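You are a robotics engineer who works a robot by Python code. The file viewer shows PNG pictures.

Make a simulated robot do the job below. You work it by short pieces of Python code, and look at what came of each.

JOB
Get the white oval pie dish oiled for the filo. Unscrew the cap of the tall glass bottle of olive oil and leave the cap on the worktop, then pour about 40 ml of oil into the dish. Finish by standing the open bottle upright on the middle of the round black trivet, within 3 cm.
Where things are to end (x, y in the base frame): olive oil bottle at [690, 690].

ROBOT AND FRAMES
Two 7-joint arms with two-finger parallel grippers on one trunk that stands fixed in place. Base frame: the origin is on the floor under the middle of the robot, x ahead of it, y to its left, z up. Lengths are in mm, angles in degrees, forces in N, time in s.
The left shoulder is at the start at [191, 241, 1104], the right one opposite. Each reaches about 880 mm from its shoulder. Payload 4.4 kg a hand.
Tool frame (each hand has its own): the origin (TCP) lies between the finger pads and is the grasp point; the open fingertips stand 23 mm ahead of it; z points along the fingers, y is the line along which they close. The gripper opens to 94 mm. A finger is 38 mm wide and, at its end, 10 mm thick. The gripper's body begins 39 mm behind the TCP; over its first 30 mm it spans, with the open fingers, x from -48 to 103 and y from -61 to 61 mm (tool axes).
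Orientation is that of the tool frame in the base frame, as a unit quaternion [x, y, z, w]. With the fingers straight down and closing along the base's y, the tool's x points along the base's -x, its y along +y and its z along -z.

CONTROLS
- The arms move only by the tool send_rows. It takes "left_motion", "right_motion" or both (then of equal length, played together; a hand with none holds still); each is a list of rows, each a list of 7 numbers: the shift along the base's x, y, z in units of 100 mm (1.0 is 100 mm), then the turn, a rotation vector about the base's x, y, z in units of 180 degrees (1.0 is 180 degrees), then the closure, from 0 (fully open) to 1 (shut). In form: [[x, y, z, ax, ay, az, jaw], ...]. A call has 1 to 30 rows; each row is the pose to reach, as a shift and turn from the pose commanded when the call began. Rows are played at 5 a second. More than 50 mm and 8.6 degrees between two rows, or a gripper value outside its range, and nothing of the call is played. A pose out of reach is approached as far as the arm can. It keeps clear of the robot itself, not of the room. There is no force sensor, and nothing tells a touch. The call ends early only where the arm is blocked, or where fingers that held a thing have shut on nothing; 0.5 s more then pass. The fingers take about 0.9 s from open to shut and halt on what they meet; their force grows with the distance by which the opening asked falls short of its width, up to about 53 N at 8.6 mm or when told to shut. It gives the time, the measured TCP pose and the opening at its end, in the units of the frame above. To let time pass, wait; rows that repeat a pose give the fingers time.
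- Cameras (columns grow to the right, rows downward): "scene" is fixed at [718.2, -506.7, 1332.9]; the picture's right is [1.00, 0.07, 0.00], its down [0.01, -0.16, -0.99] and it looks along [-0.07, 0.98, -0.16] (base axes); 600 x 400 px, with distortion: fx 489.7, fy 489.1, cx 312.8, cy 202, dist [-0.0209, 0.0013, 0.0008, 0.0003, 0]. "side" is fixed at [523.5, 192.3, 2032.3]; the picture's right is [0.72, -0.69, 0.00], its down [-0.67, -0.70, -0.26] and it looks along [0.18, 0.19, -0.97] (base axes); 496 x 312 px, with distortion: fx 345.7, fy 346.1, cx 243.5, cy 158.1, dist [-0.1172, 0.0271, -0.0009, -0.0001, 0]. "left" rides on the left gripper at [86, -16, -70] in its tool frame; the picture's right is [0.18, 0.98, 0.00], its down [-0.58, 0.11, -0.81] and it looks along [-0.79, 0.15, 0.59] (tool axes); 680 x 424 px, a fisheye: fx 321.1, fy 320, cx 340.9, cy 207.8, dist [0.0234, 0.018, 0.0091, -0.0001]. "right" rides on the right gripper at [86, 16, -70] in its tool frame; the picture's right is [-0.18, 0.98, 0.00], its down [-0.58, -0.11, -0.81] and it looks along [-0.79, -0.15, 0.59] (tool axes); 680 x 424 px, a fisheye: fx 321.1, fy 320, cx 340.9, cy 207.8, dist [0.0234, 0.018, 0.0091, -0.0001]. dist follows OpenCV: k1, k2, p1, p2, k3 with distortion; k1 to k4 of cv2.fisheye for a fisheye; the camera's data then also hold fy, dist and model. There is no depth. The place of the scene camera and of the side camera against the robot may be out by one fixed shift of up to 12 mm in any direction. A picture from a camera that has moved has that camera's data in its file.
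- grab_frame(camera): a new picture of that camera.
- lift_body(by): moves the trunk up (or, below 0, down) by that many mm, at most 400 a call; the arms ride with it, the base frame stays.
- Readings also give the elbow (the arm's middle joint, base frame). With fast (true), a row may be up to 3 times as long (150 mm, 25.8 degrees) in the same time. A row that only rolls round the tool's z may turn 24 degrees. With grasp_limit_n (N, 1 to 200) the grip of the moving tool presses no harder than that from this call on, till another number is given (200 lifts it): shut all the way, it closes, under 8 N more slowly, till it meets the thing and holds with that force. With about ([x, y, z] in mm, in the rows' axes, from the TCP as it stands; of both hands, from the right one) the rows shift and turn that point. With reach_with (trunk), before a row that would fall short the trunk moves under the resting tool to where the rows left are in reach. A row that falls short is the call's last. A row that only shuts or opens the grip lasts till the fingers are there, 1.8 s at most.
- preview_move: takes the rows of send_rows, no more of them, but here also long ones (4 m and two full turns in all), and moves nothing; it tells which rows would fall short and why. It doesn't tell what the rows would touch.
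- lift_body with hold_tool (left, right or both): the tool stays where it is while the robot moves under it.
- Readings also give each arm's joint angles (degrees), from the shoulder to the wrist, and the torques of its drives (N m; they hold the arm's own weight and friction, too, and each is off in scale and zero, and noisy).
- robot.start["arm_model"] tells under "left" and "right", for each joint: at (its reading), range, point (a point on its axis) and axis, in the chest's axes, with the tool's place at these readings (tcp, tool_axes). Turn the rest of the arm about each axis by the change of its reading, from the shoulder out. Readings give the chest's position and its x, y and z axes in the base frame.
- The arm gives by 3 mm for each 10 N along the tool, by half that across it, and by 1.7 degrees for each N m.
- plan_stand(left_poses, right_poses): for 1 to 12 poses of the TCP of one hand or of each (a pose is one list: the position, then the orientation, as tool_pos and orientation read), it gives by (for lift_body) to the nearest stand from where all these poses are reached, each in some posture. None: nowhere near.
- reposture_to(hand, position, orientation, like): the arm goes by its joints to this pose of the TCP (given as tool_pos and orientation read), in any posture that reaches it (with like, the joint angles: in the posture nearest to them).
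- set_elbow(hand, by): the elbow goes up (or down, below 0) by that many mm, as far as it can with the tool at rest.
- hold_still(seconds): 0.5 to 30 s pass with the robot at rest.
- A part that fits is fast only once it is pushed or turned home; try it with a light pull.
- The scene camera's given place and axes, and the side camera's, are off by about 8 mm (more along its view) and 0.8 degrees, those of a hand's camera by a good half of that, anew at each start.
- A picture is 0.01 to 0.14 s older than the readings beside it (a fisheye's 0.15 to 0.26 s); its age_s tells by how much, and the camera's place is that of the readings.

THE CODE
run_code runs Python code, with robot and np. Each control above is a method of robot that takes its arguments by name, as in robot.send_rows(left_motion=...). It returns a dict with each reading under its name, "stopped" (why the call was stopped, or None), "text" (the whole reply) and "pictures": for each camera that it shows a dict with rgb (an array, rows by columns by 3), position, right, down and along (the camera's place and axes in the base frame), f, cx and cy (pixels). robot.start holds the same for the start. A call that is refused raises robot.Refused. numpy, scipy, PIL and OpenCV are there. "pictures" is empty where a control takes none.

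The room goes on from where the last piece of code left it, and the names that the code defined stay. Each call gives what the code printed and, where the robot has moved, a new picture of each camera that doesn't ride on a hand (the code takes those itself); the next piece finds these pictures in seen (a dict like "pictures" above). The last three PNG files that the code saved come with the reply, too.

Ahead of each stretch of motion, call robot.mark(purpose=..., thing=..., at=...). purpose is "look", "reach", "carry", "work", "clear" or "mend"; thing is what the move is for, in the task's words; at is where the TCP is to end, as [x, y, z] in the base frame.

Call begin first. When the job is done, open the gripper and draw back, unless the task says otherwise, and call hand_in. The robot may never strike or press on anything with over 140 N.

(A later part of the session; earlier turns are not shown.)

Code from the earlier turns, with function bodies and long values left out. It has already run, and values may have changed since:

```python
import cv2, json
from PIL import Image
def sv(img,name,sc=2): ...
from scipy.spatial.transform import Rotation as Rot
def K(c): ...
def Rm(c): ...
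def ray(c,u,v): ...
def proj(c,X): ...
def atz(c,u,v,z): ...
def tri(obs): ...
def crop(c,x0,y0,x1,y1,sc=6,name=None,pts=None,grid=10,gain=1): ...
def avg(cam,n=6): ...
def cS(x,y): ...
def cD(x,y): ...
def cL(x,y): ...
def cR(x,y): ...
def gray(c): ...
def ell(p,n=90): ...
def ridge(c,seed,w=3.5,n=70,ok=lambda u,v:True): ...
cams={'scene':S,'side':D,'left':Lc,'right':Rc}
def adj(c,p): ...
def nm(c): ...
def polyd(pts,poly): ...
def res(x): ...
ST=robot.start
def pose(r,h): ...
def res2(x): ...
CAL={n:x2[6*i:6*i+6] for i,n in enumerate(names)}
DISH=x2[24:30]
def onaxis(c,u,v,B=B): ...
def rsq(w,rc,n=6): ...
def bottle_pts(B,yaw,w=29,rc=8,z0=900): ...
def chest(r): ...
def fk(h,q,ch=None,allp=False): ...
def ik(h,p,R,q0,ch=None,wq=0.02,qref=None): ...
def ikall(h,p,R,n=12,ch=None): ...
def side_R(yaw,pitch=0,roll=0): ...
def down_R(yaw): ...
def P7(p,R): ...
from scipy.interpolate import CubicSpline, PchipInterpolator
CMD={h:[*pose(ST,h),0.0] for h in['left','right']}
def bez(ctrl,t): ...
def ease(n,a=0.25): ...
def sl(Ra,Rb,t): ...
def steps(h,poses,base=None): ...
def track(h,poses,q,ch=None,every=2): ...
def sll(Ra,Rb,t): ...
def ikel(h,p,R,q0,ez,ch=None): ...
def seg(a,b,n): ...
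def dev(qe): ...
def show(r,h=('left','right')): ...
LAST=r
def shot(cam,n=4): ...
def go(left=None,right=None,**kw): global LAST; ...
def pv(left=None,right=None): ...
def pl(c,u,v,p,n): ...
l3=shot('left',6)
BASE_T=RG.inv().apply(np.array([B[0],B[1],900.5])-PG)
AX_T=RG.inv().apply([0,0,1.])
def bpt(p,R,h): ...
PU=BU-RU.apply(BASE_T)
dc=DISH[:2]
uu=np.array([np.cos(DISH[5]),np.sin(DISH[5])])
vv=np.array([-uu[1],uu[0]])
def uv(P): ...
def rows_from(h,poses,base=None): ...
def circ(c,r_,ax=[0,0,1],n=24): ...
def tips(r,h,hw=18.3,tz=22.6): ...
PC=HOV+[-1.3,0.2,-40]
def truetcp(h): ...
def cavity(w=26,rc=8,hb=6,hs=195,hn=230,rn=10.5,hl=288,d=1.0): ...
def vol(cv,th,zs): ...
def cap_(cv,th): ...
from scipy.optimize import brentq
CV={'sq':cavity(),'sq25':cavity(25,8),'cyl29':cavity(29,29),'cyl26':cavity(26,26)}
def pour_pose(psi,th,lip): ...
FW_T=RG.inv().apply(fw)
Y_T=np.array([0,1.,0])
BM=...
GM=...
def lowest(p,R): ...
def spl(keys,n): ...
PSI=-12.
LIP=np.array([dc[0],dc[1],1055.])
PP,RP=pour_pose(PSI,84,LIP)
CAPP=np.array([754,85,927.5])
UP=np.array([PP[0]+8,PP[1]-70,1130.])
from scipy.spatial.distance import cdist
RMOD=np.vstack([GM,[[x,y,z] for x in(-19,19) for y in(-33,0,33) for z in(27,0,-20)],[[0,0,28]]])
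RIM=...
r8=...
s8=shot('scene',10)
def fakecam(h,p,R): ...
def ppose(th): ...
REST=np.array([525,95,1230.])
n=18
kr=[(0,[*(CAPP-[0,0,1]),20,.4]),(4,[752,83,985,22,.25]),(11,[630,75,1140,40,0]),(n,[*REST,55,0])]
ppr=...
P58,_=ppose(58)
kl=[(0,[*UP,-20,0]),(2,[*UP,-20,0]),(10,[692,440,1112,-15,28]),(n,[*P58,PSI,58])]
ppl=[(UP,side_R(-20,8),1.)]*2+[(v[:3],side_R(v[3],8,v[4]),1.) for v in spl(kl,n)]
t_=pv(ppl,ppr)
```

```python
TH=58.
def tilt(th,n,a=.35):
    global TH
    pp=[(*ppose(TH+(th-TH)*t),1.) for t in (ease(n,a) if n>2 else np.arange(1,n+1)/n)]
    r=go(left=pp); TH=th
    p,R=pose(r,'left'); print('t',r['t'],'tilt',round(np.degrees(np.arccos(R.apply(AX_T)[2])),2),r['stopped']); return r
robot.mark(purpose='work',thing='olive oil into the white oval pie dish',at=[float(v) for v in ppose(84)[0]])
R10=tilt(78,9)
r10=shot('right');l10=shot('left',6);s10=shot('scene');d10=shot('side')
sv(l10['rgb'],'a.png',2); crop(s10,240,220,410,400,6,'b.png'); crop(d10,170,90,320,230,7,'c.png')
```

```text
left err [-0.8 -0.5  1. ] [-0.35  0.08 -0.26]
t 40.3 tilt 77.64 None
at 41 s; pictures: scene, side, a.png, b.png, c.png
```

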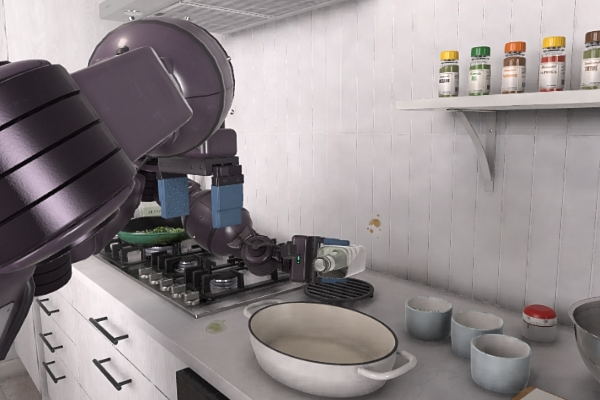

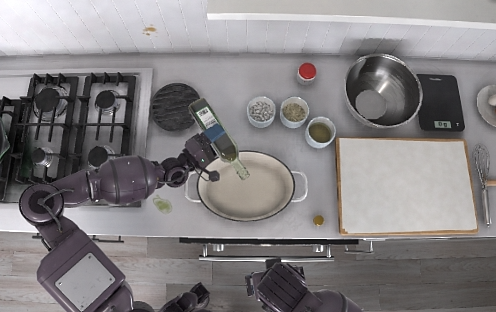

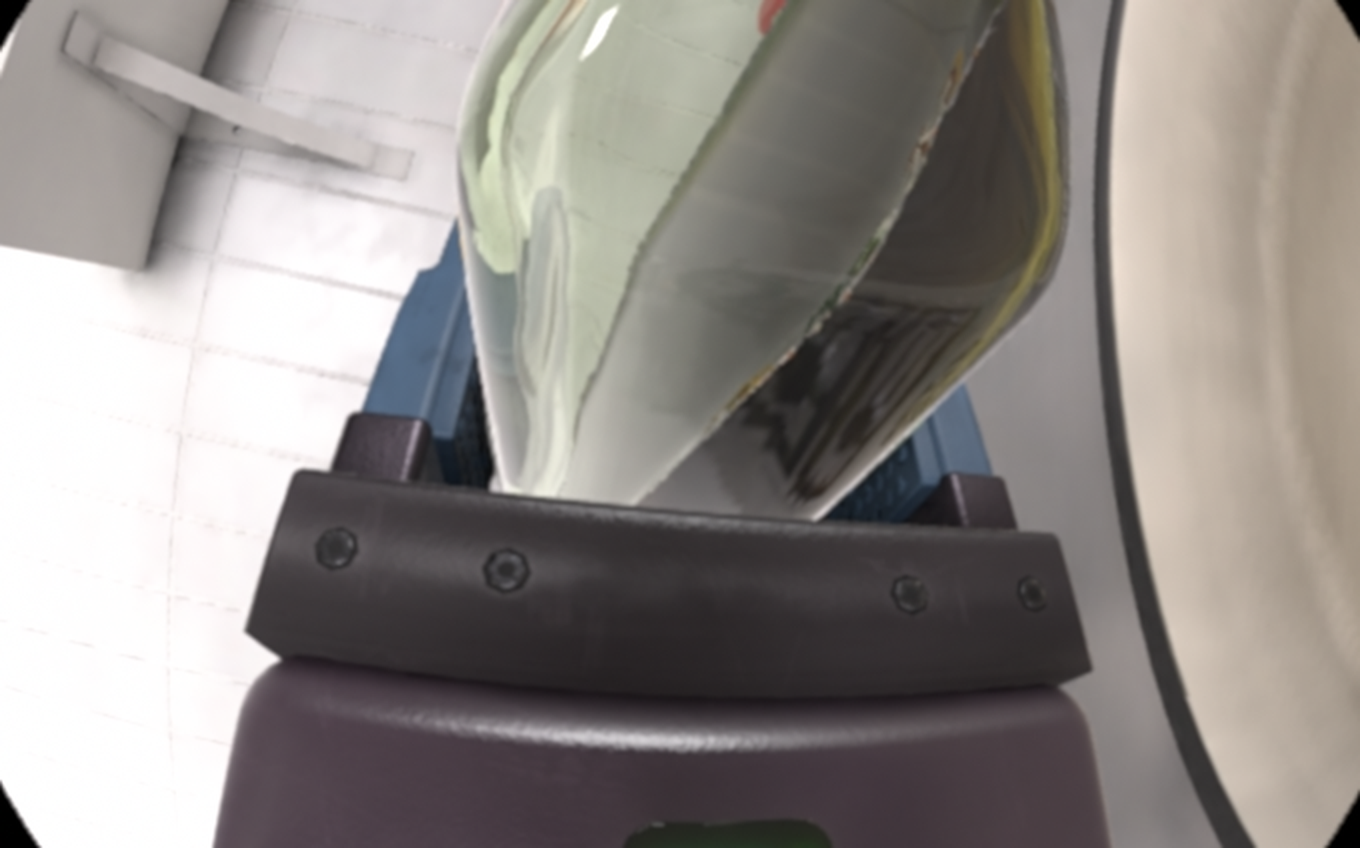

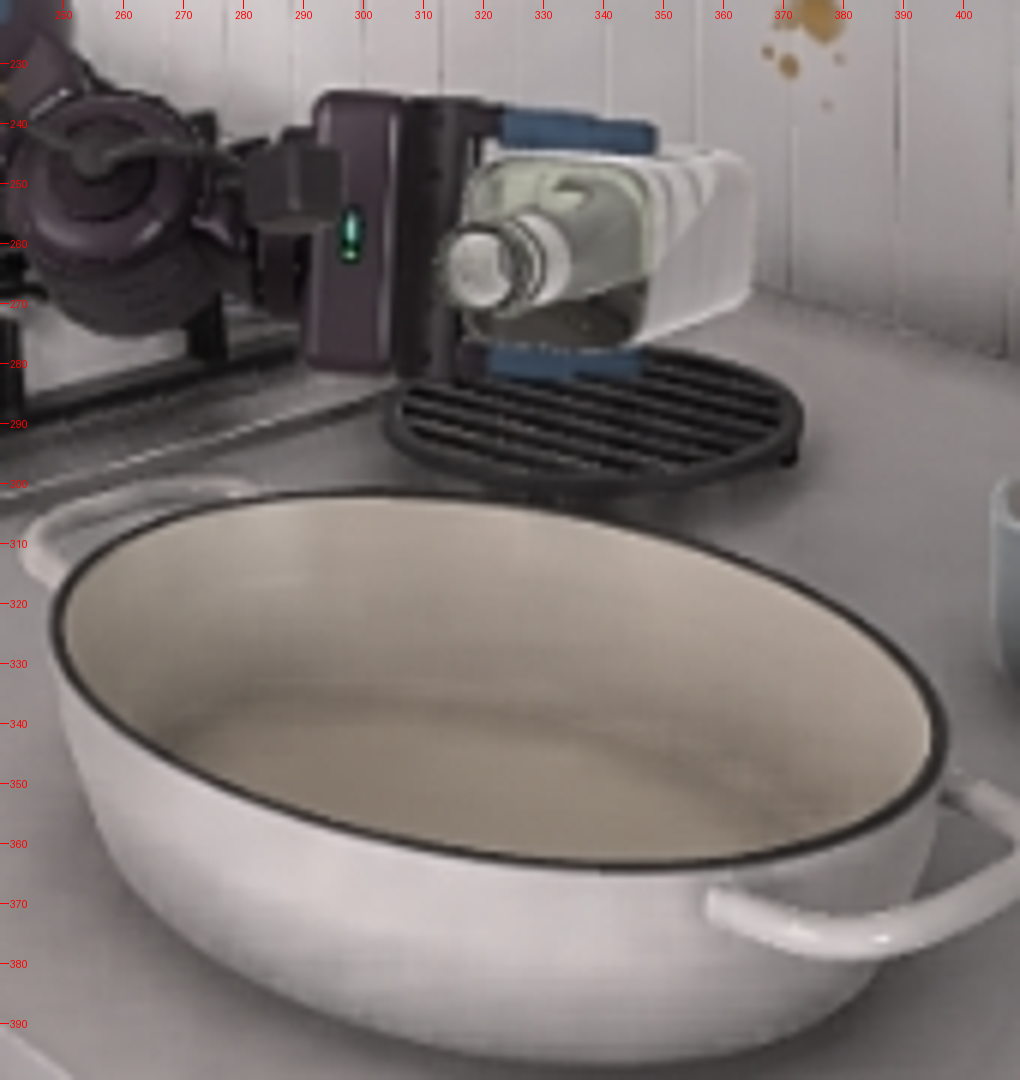

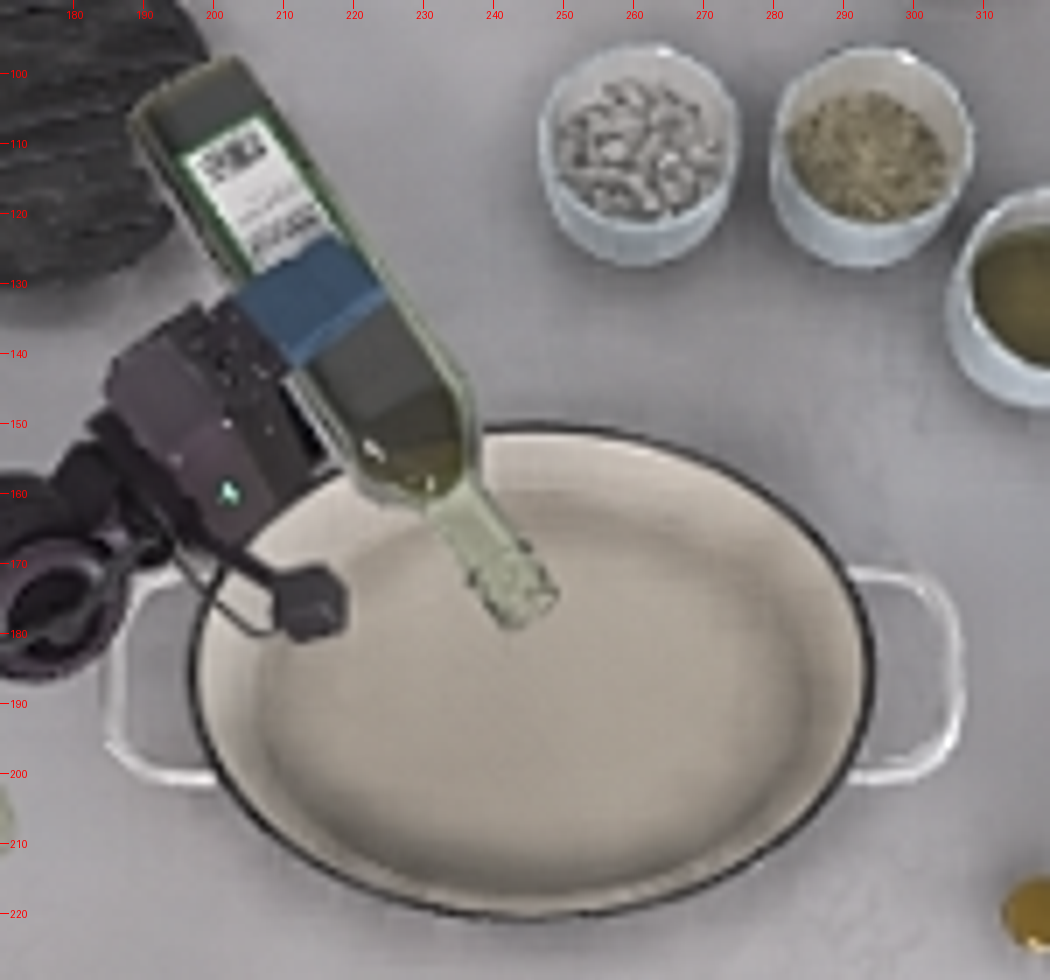

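```python
# camera in the bottle frame (h, y, f)
cT=fakecam('left',np.zeros(3),Rot.identity()); MB=np.array([AX_T,Y_T,FW_T])
def hit(u,v,face,f0=0,w=26,tg=3):
    o,d=ray(cT,u,v); o=MB@(o-BASE_T); d=MB@d
    X=o+d*((f0-w-tg)-o[2])/d[2]
    dt=np.r_[d[:2]/1.5,0]; dt[2]=np.sqrt(1-dt@dt); X=X+dt*tg/dt[2]
    if face=='far': X=X+d*2*w/d[2]
    return X
OBS={0:dict(near=[(600,441),(680,451),(760,458)],far=[(620,142),(700,150),(780,166)]),
58:dict(near=[(600,498),(700,453),(800,409),(880,374)],far=[(640,205),(700,158),(760,113),(850,56)]),
78:dict(near=[(638,502),(700,442),(780,363),(850,285),(905,195)],far=[(577,420),(600,360),(635,262),(680,180),(730,95),(770,28)])}
print(MB@(cT['position']-BASE_T))
for th,o in OBS.items():
    cv=CV['sq']; zs=brentq(lambda z:vol(cv,th,z)-vol(cv,0,161),-30,250); print(th,'model zs',round(zs,2))
    for f,L_ in o.items():
        X=np.array([hit(u/2-.25,v/2-.25,f) for u,v in L_]); print('  ',f,X[:,:2].round(1).tolist(),(X[:,0]*np.cos(np.radians(th))-X[:,1]*np.sin(np.radians(th))).round(1))
crop(l10,240,0,540,270,4,'a.png',grid=20)
```

```text
[229.82 -16.97 -60.96]
0 model zs 161.0
   near [[160.9, -15.1], [160.5, -5.4], [160.8, 4.6]] [160.9 160.5 160.8]
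   far [[163.3, -17.3], [164.2, -4.2], [163.9, 9.5]] [163.3 164.2 163.9]
58 model zs 85.37
   near [[142.2, -13.9], [160.5, -2.9], [173.5, 5.3], [182.0, 10.7]] [87.1 87.5 87.5 87.4]
   far [[149.8, -12.2], [162.5, -3.9], [173.6, 3.4], [187.1, 13.4]] [89.7 89.4 89.1 87.8]
78 model zs 36.93
   near [[142.0, -8.3], [163.4, -3.5], [181.5, 0.5], [193.7, 2.6], [203.8, 2.7]] [37.6 37.4 37.3 37.8 39.8]
   far [[64.6, -19.7], [97.5, -15.3], [134.4, -11.2], [157.0, -6.3], [175.8, -2.0], [188.5, 0.8]] [32.7 35.3 38.9 38.8 38.5 38.4]
at 41 s; pictures: a.png
```

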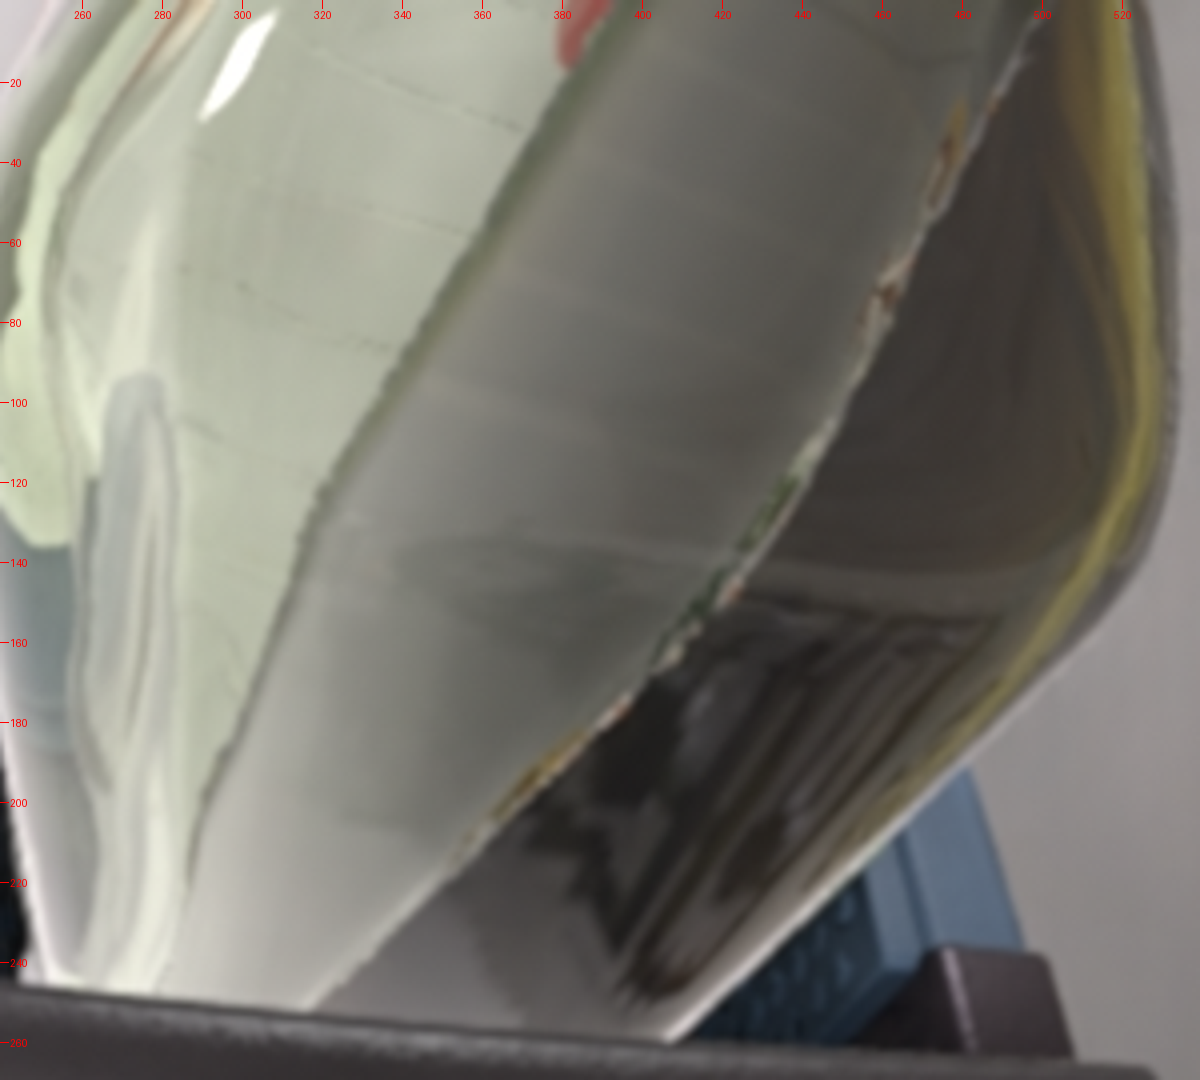

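```python
UU,VV=np.meshgrid(np.arange(270,520),np.arange(135,252))
pix=np.stack([UU.ravel(),VV.ravel()],1).astype(float)
q_=cv2.fisheye.undistortPoints(pix[None],K(cT),np.array(cT['dist'],float))[0]
d_=np.c_[q_,np.ones(len(q_))]@Rm(cT); d_/=np.linalg.norm(d_,axis=1)[:,None]; d_=d_@MB.T; o_=MB@(cT['position']-BASE_T)
X_=o_+d_*((-29-o_[2])/d_[:,2])[:,None]; dt_=d_/1.5; dt_[:,2]=np.sqrt(1-(dt_[:,:2]**2).sum(1)); X_=X_+dt_*(3/dt_[:,2])[:,None]
GH,GY=X_[:,0],X_[:,1]; GOK=(GH>147)&(GH<188)&(np.abs(GY)<19)
rawT=pose(ST,'left')[1].inv().apply(Rm(cams['left']))
def cam_tilt(c):
    M=np.linalg.solve(Rm(cT),Rm(c))   # tool->base transposed
    return np.degrees(np.arccos((M.T@AX_T)[2]))
from scipy.ndimage import gaussian_filter1d
cvq=cavity(d=2.0)
def gauge(c,th=None,prof=False):
    th=th or cam_tilt(c); g=gray(c)[VV.ravel(),UU.ravel()]
    Z=GH*np.cos(np.radians(th))-GY*np.sin(np.radians(th))
    z0=brentq(lambda z:vol(cvq,th,z)-411,-30,250,xtol=.02)
    e=np.arange(z0-9,z0+4,.1); k=GOK&(Z>e[0])&(Z<e[-1])
    a=gaussian_filter1d(np.histogram(Z[k],e,weights=np.log(g[k]+10))[0],2)/np.maximum(1e-6,gaussian_filter1d(np.histogram(Z[k],e)[0].astype(float),2))
    dd=np.diff(a); dd[:4]=0;dd[-4:]=0; i=dd.argmax(); j=np.arange(i-3,i+4); w_=np.maximum(dd[j],0); zs=(e[j+1]*w_).sum()/w_.sum()
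    return round(th,2),round(zs,2),round(vol(cvq,th,zs),1),round(dd[i],3)
import time
t0=time.time(); print(gauge(l10),time.time()-t0)
R11=tilt(81.5,5)
for i in range(4):
    c=adj(robot.grab_frame(camera='left')['pictures']['left'],CAL['left']); print(gauge(c))
l11=shot('left',3);s11=shot('scene',2);d11=shot('side',2);r11=shot('right',2)
crop(l11,240,0,540,270,4,'a.png',grid=20); crop(s11,240,220,410,400,6,'b.png'); crop(d11,170,90,320,230,7,'c.png')
```

```text
(np.float64(77.5), np.float64(38.53), np.float64(414.3), np.float64(0.089)) 0.02017498016357422
left err [ 0.1  1.4 -0.1] [-0.29  0.08 -0.08]
t 42.4 tilt 81.2 None
(np.float64(81.14), np.float64(29.97), np.float64(412.0), np.float64(0.074))
(np.float64(81.15), np.float64(30.64), np.float64(419.2), np.float64(0.078))
(np.float64(81.16), np.float64(30.73), np.float64(420.2), np.float64(0.08))
(np.float64(81.16), np.float64(30.73), np.float64(420.2), np.float64(0.08))
at 43 s; pictures: scene, side, a.png, b.png, c.png
```

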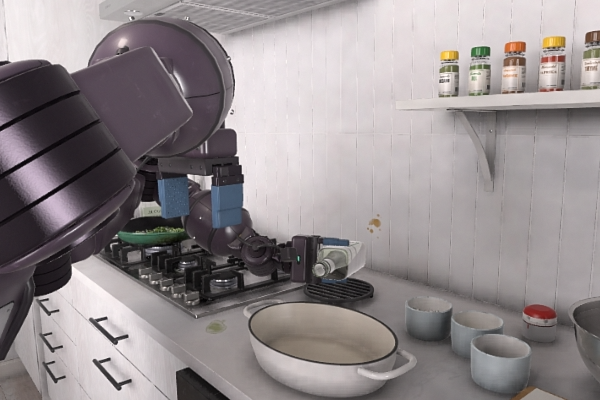

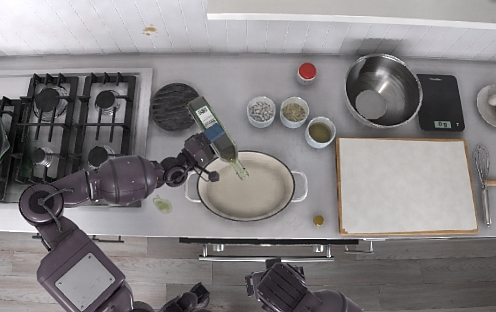

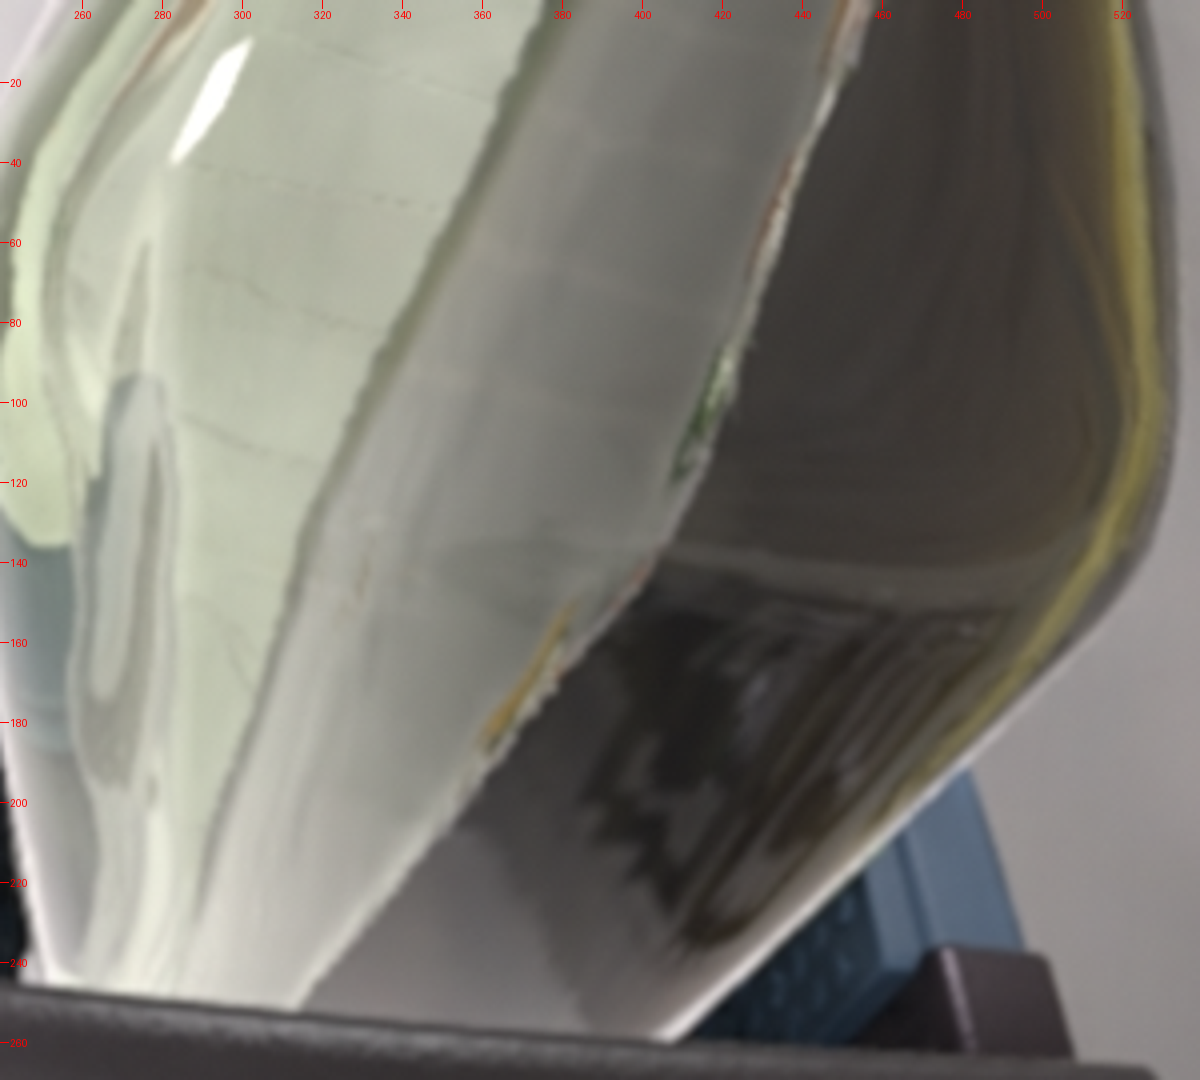

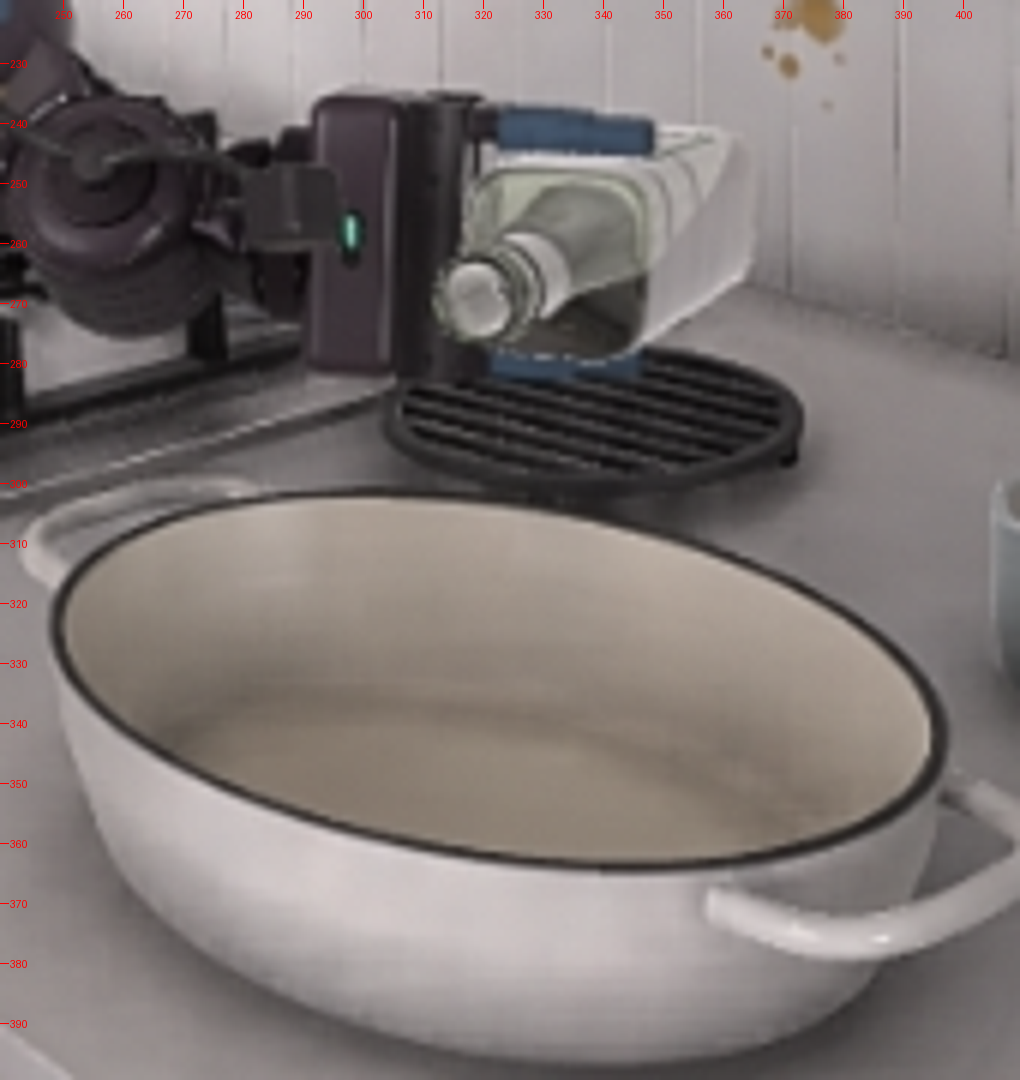

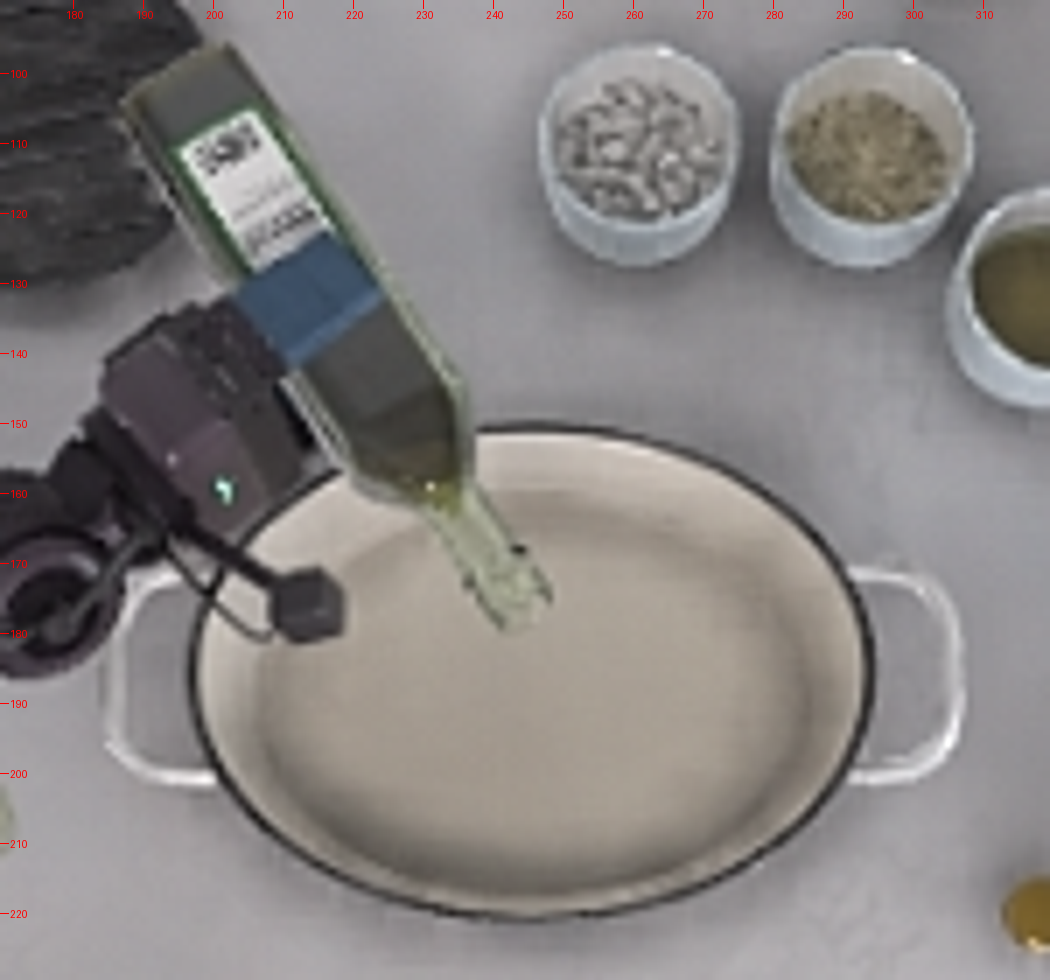

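```python
def g1(cam='left'): return adj(robot.grab_frame(camera=cam)['pictures'][cam],CAL[cam])
base=[gauge(g1()) for i in range(3)]; print(base); V0g=np.mean([b[2] for b in base]); lref=shot('left',3)
LOG=[]
def look(r):
    c=g1(); g=gauge(c); LOG.append((r['t'],TH,g,c)); print('t',r['t'],'cmd',TH,[float(x) for x in g],'poured',round(V0g-g[2],1)); return V0g-g[2]
r=tilt(84,4); look(r)
for i in range(3):
    r=robot.hold_still(seconds=0.5); v=look(r)
    if v>32: tilt(79,2); break
s12=g1('scene');d12=g1('side');r12=g1('right')
a=crop(LOG[-1][3],240,0,540,270,3,grid=20);b=crop(r12,260,70,500,280,4,grid=20); im=Image.new('RGB',(a.width+b.width,b.height)); im.paste(a,(0,0)); im.paste(b,(a.width,0)); im.save('a.png',compress_level=1)
crop(s12,240,220,410,400,5,'b.png'); crop(d12,170,90,320,230,6,'c.png')
```

```text
[(np.float64(81.16), np.float64(30.73), np.float64(420.2), np.float64(0.08)), (np.float64(81.16), np.float64(30.73), np.float64(420.2), np.float64(0.08)), (np.float64(81.16), np.float64(30.73), np.float64(420.2), np.float64(0.08))]
left err [ 0.6 -0.4 -0.7] [-0.34  0.05 -0.19]
t 44.1 tilt 83.66 None
t 44.1 cmd 84 [83.63, 26.07, 430.4, 0.085] poured -10.2
t 45.3 cmd 84 [83.62, 25.68, 425.5, 0.08] poured -5.3
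t 45.8 cmd 84 [83.62, 25.67, 425.4, 0.081] poured -5.2
t 46.3 cmd 84 [83.63, 25.59, 424.6, 0.08] poured -4.4
at 46 s; pictures: scene, side, a.png, b.png, c.png
```

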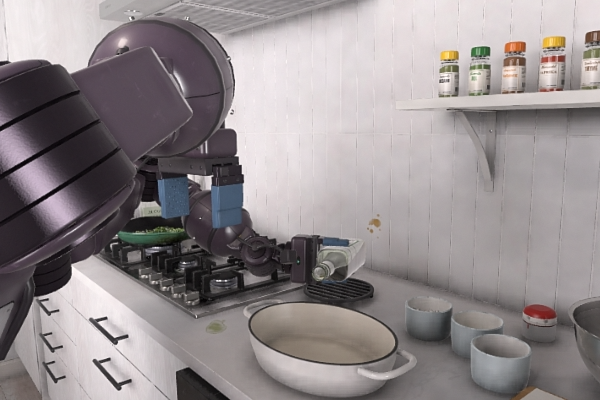

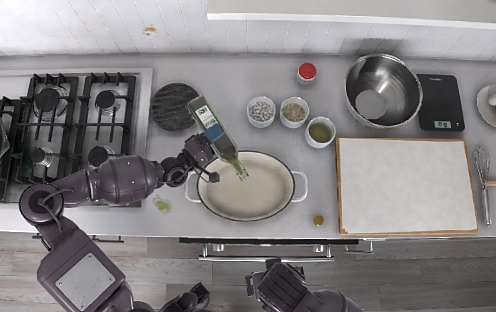

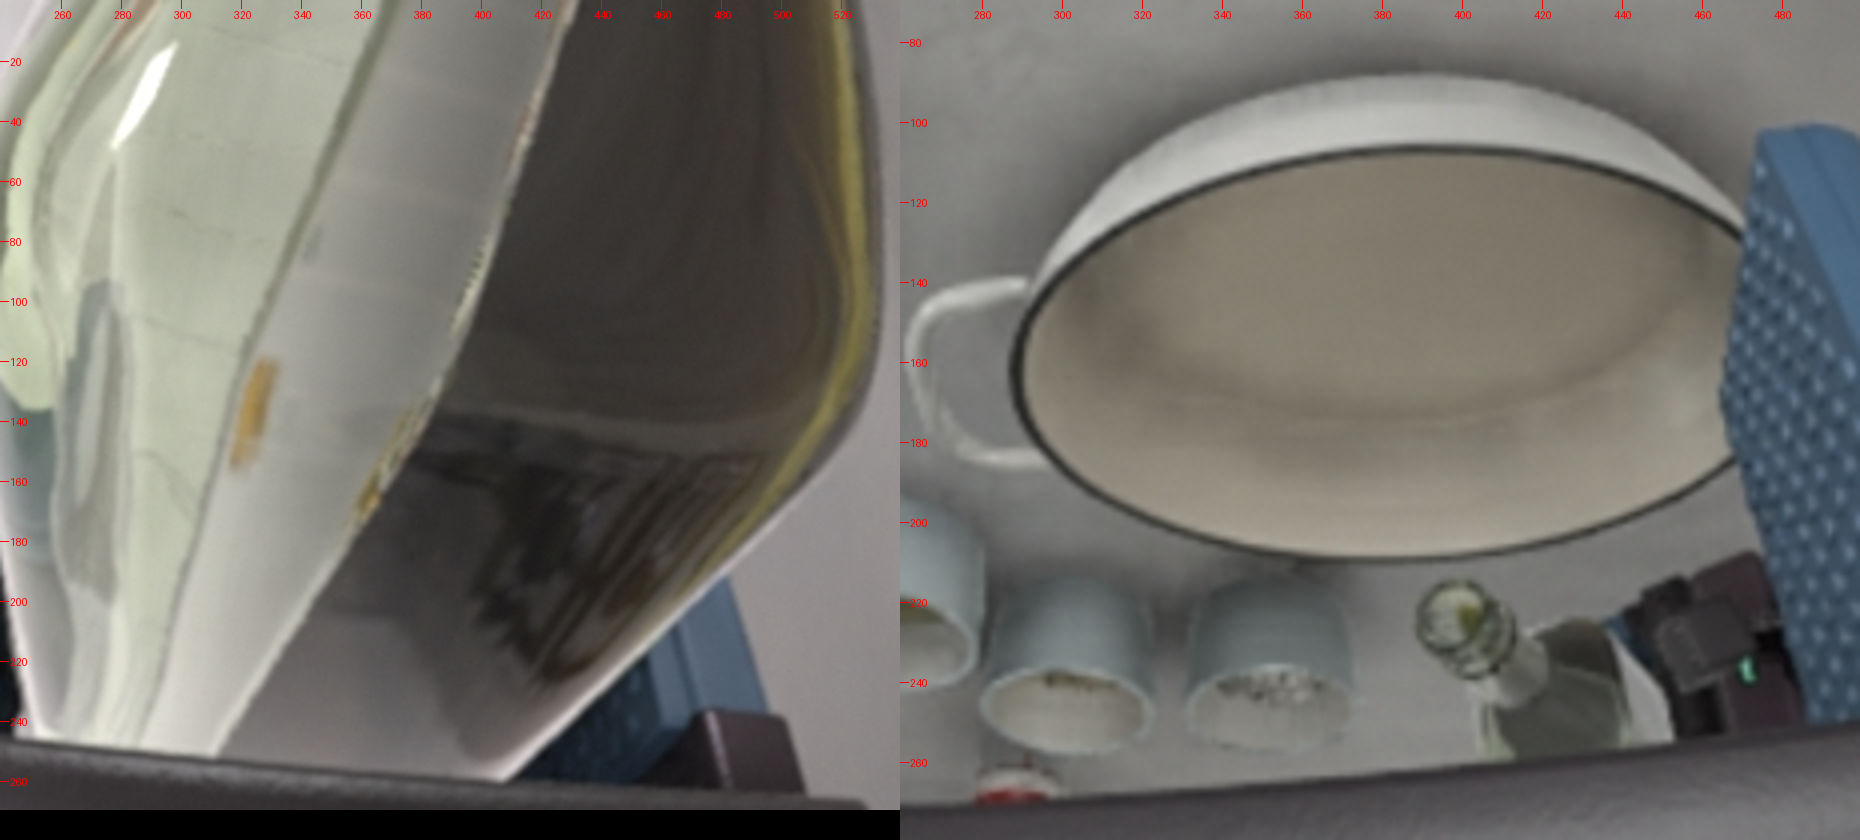

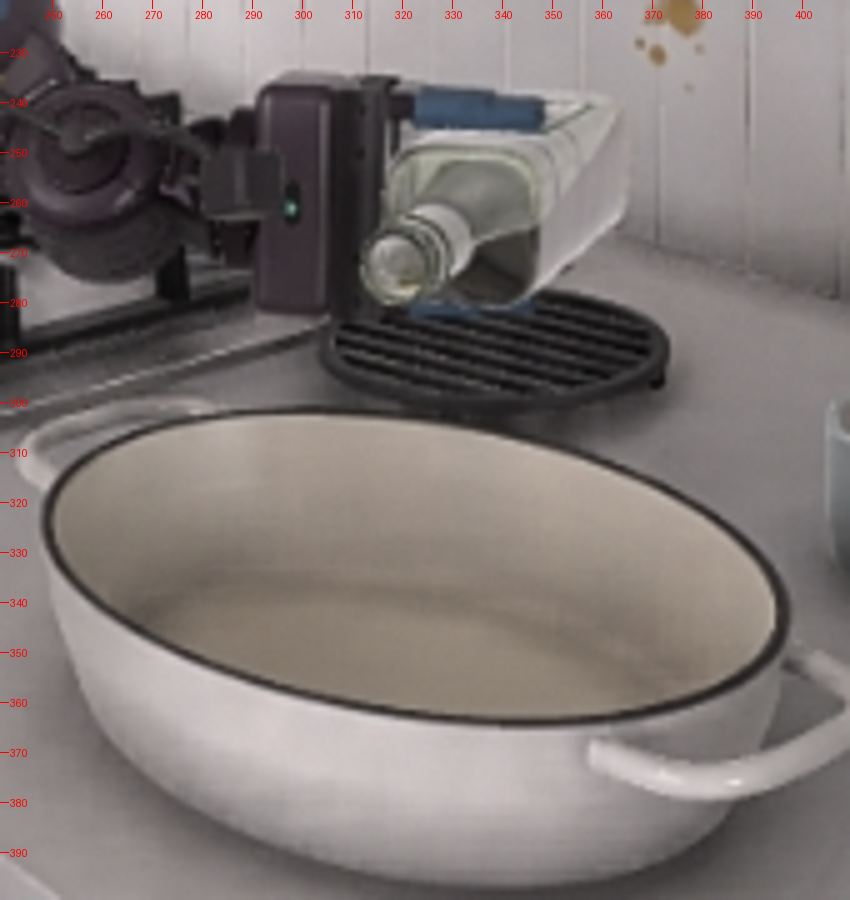

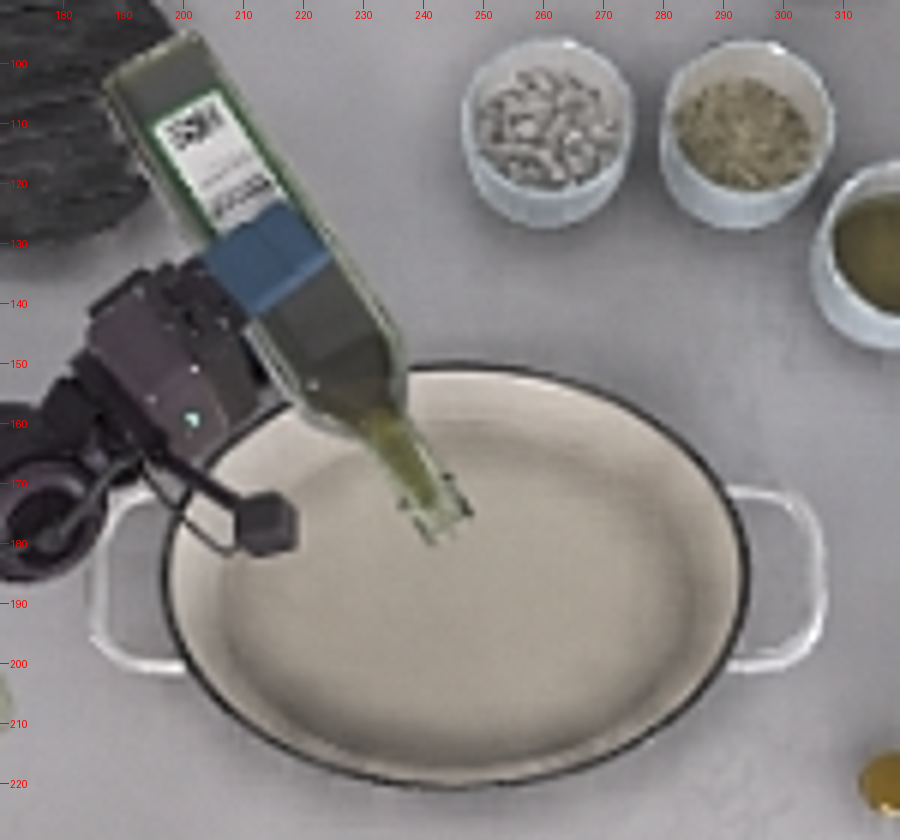

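```python
l12=shot('left',3); g12=gauge(l12); print(g12)
data=[gauge(l10)[:2],gauge(lref)[:2],g12[:2]]
for nm_,cv in[('sq',cavity()),('25.5/11',cavity(25.5,11,hs=190,hn=228,rn=10)),('cyl',cavity(28.3,28.3,hs=190,hn=228,rn=10))]:
    for dy in(0,1,2,3):
        print(nm_,dy,round(vol(cv,0,161)),[round(vol(cv,t,z-dy),1) for t,z in data],'ml/mm',round(vol(cv,85,22-dy)-vol(cv,85,21-dy),2),'below lip',round(288*np.cos(np.radians(g12[0]))-cv[3]-(g12[1]-dy),1))
def hith(u,v,h):
    X=hit(u,v,'near'); d=MB@ray(cT,u,v)[1]; return X+d*(h-X[0])/d[0]
print([hith(u/2-.25,v/2-.25,161)[1:].round(1).tolist() for u,v in[(555,230),(543,300),(570,165),(620,142),(700,150),(820,180),(858,220),(875,300),(874,380)]])
crop(l3,230,50,490,270,5,'a.png',gain=1.5); crop(shot('side',6),215,140,265,190,16,'b.png')
```

```text
(np.float64(83.63), np.float64(25.59), np.float64(424.6), np.float64(0.08))
sq 0 411 [np.float64(414.2), np.float64(420.2), np.float64(424.7)] ml/mm 12.33 below lip -4.1
sq 1 411 [np.float64(406.0), np.float64(410.0), np.float64(412.5)] ml/mm 12.33 below lip -3.1
sq 2 411 [np.float64(397.5), np.float64(399.5), np.float64(400.3)] ml/mm 12.3 below lip -2.1
sq 3 411 [np.float64(388.8), np.float64(388.8), np.float64(388.2)] ml/mm 12.26 below lip -1.1
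25.5/11 0 387 [np.float64(389.0), np.float64(395.1), np.float64(400.0)] ml/mm 11.84 below lip -3.6
25.5/11 1 387 [np.float64(381.4), np.float64(385.5), np.float64(388.4)] ml/mm 11.87 below lip -2.6
25.5/11 2 387 [np.float64(373.5), np.float64(375.8), np.float64(376.8)] ml/mm 11.87 below lip -1.6
25.5/11 3 387 [np.float64(365.4), np.float64(365.8), np.float64(365.2)] ml/mm 11.84 below lip -0.6
cyl 0 390 [np.float64(394.3), np.float64(401.6), np.float64(408.0)] ml/mm 11.7 below lip -3.6
cyl 1 390 [np.float64(386.4), np.float64(391.9), np.float64(396.8)] ml/mm 11.88 below lip -2.6
cyl 2 390 [np.float64(378.3), np.float64(382.0), np.float64(385.4)] ml/mm 12.03 below lip -1.6
cyl 3 390 [np.float64(369.9), np.float64(371.9), np.float64(373.9)] ml/mm 12.15 below lip -0.6
[[-24.9, 6.5], [-24.7, -6.5], [-24.8, 21.4], [-17.4, 29.0], [-3.6, 30.1], [17.9, 28.1], [23.9, 19.5], [24.2, 2.1], [21.8, -12.5]]
at 46 s; pictures: a.png, b.png
```

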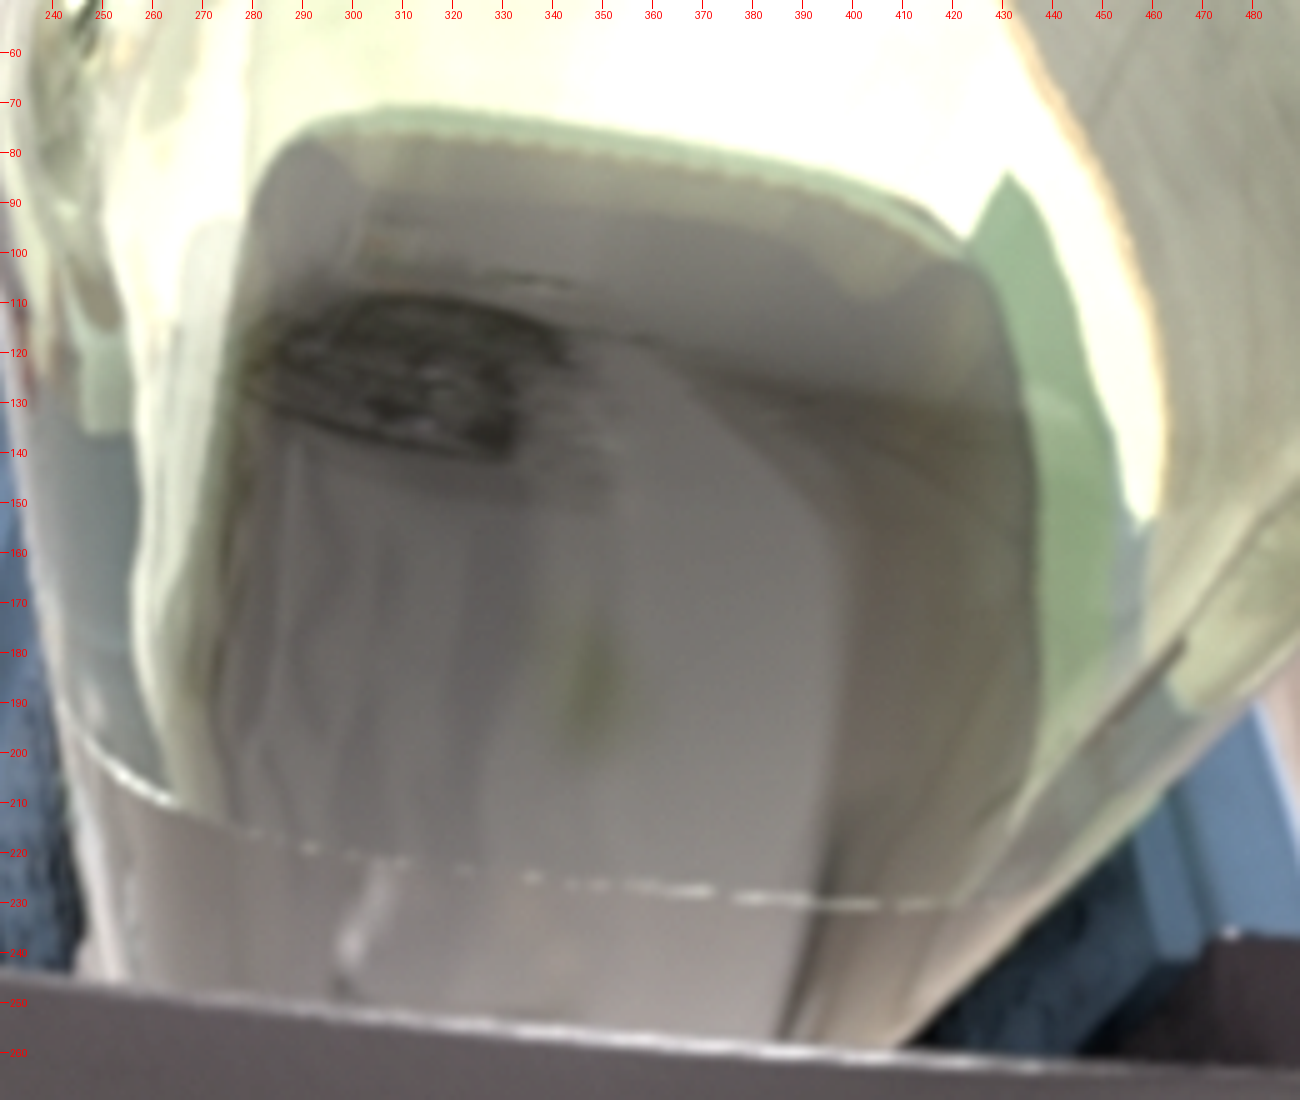

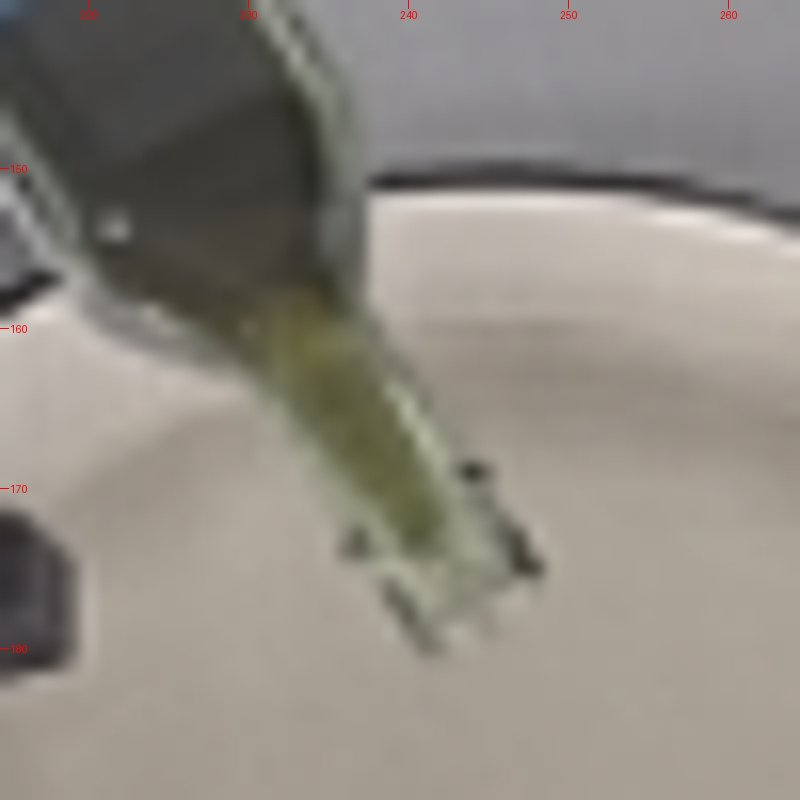

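```python
cvr=cavity(25.5,11,hs=190,hn=228,rn=10,d=2.0)
def Vof(g): return vol(cvr,g[0],g[1]-3)
VZ=np.mean([Vof(d) for d in data]); print(VZ)
LOG=[]
def look(r):
    c=g1(); g=gauge(c); v=VZ-Vof(g); LOG.append((r['t'],TH,g,c,v)); print('t',r['t'],'cmd',TH,[float(x) for x in g],'poured',round(v,1)); return v
r=tilt(86,3); look(r); snaps=None; done=False
for i in range(14):
    r=robot.hold_still(seconds=0.5); v=look(r)
    rate=max(0,(v-LOG[-2][4])/(LOG[-1][0]-LOG[-2][0])) if i>0 else 0
    if v+rate*1.0>=39.5: done=True; break
    if i==2 and v<15: snaps=(g1('scene'),g1('right'))
    if i==5 and v<3: break
if done or v>=3:
    r=tilt(83,2); look(r)
s13=g1('scene');d13=g1('side');r13=g1('right')
if snaps: s13,r13=snaps
a=crop(LOG[-1][3],240,0,540,270,3,grid=20);b=crop(r13,260,70,500,280,4,grid=20); im=Image.new('RGB',(a.width+b.width,b.height)); im.paste(a,(0,0)); im.paste(b,(a.width,0)); im.save('a.png',compress_level=1)
crop(s13,240,220,410,400,5,'b.png'); crop(d13,170,90,320,230,6,'c.png')
```

```text
365.4601515752583
left err [-0.4 -0.1 -0.8] [-0.13 -0.07 -0.3 ]
t 47.2 tilt 85.88 None
t 47.2 cmd 86 [85.85, 21.0, 428.3, 0.087] poured -2.3
t 48.4 cmd 86 [85.84, 20.52, 422.1, 0.085] poured 3.7
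t 49.6 cmd 86 [85.84, 19.84, 413.7, 0.085] poured 11.8
t 50.8 cmd 86 [85.84, 19.51, 409.8, 0.082] poured 15.7
t 51.9 cmd 86 [85.84, 19.31, 407.3, 0.081] poured 18.1
t 53.1 cmd 86 [85.84, 19.01, 403.7, 0.078] poured 21.7
t 54.3 cmd 86 [85.84, 18.71, 399.9, 0.077] poured 25.2
t 55.5 cmd 86 [85.84, 18.52, 397.5, 0.079] poured 27.5
t 56.7 cmd 86 [85.84, 18.32, 395.1, 0.08] poured 29.9
t 58.0 cmd 86 [85.84, 18.21, 393.8, 0.078] poured 31.2
t 59.1 cmd 86 [85.84, 18.3, 394.9, 0.077] poured 30.1
t 60.3 cmd 86 [85.85, 18.11, 392.6, 0.083] poured 32.1
t 61.4 cmd 86 [85.85, 18.11, 392.6, 0.081] poured 32.1
t 62.6 cmd 86 [85.85, 18.0, 391.3, 0.072] poured 33.4
t 63.8 cmd 86 [85.85, 18.0, 391.3, 0.077] poured 33.4
left err [ 1.2 -0.6  0.7] [-0.05  0.09 -0.2 ]
t 65.3 tilt 82.93 None
t 65.3 cmd 83 [82.85, 23.06, 374.4, 0.076] poured 46.0
at 67 s; pictures: scene, side, a.png, b.png, c.png
```

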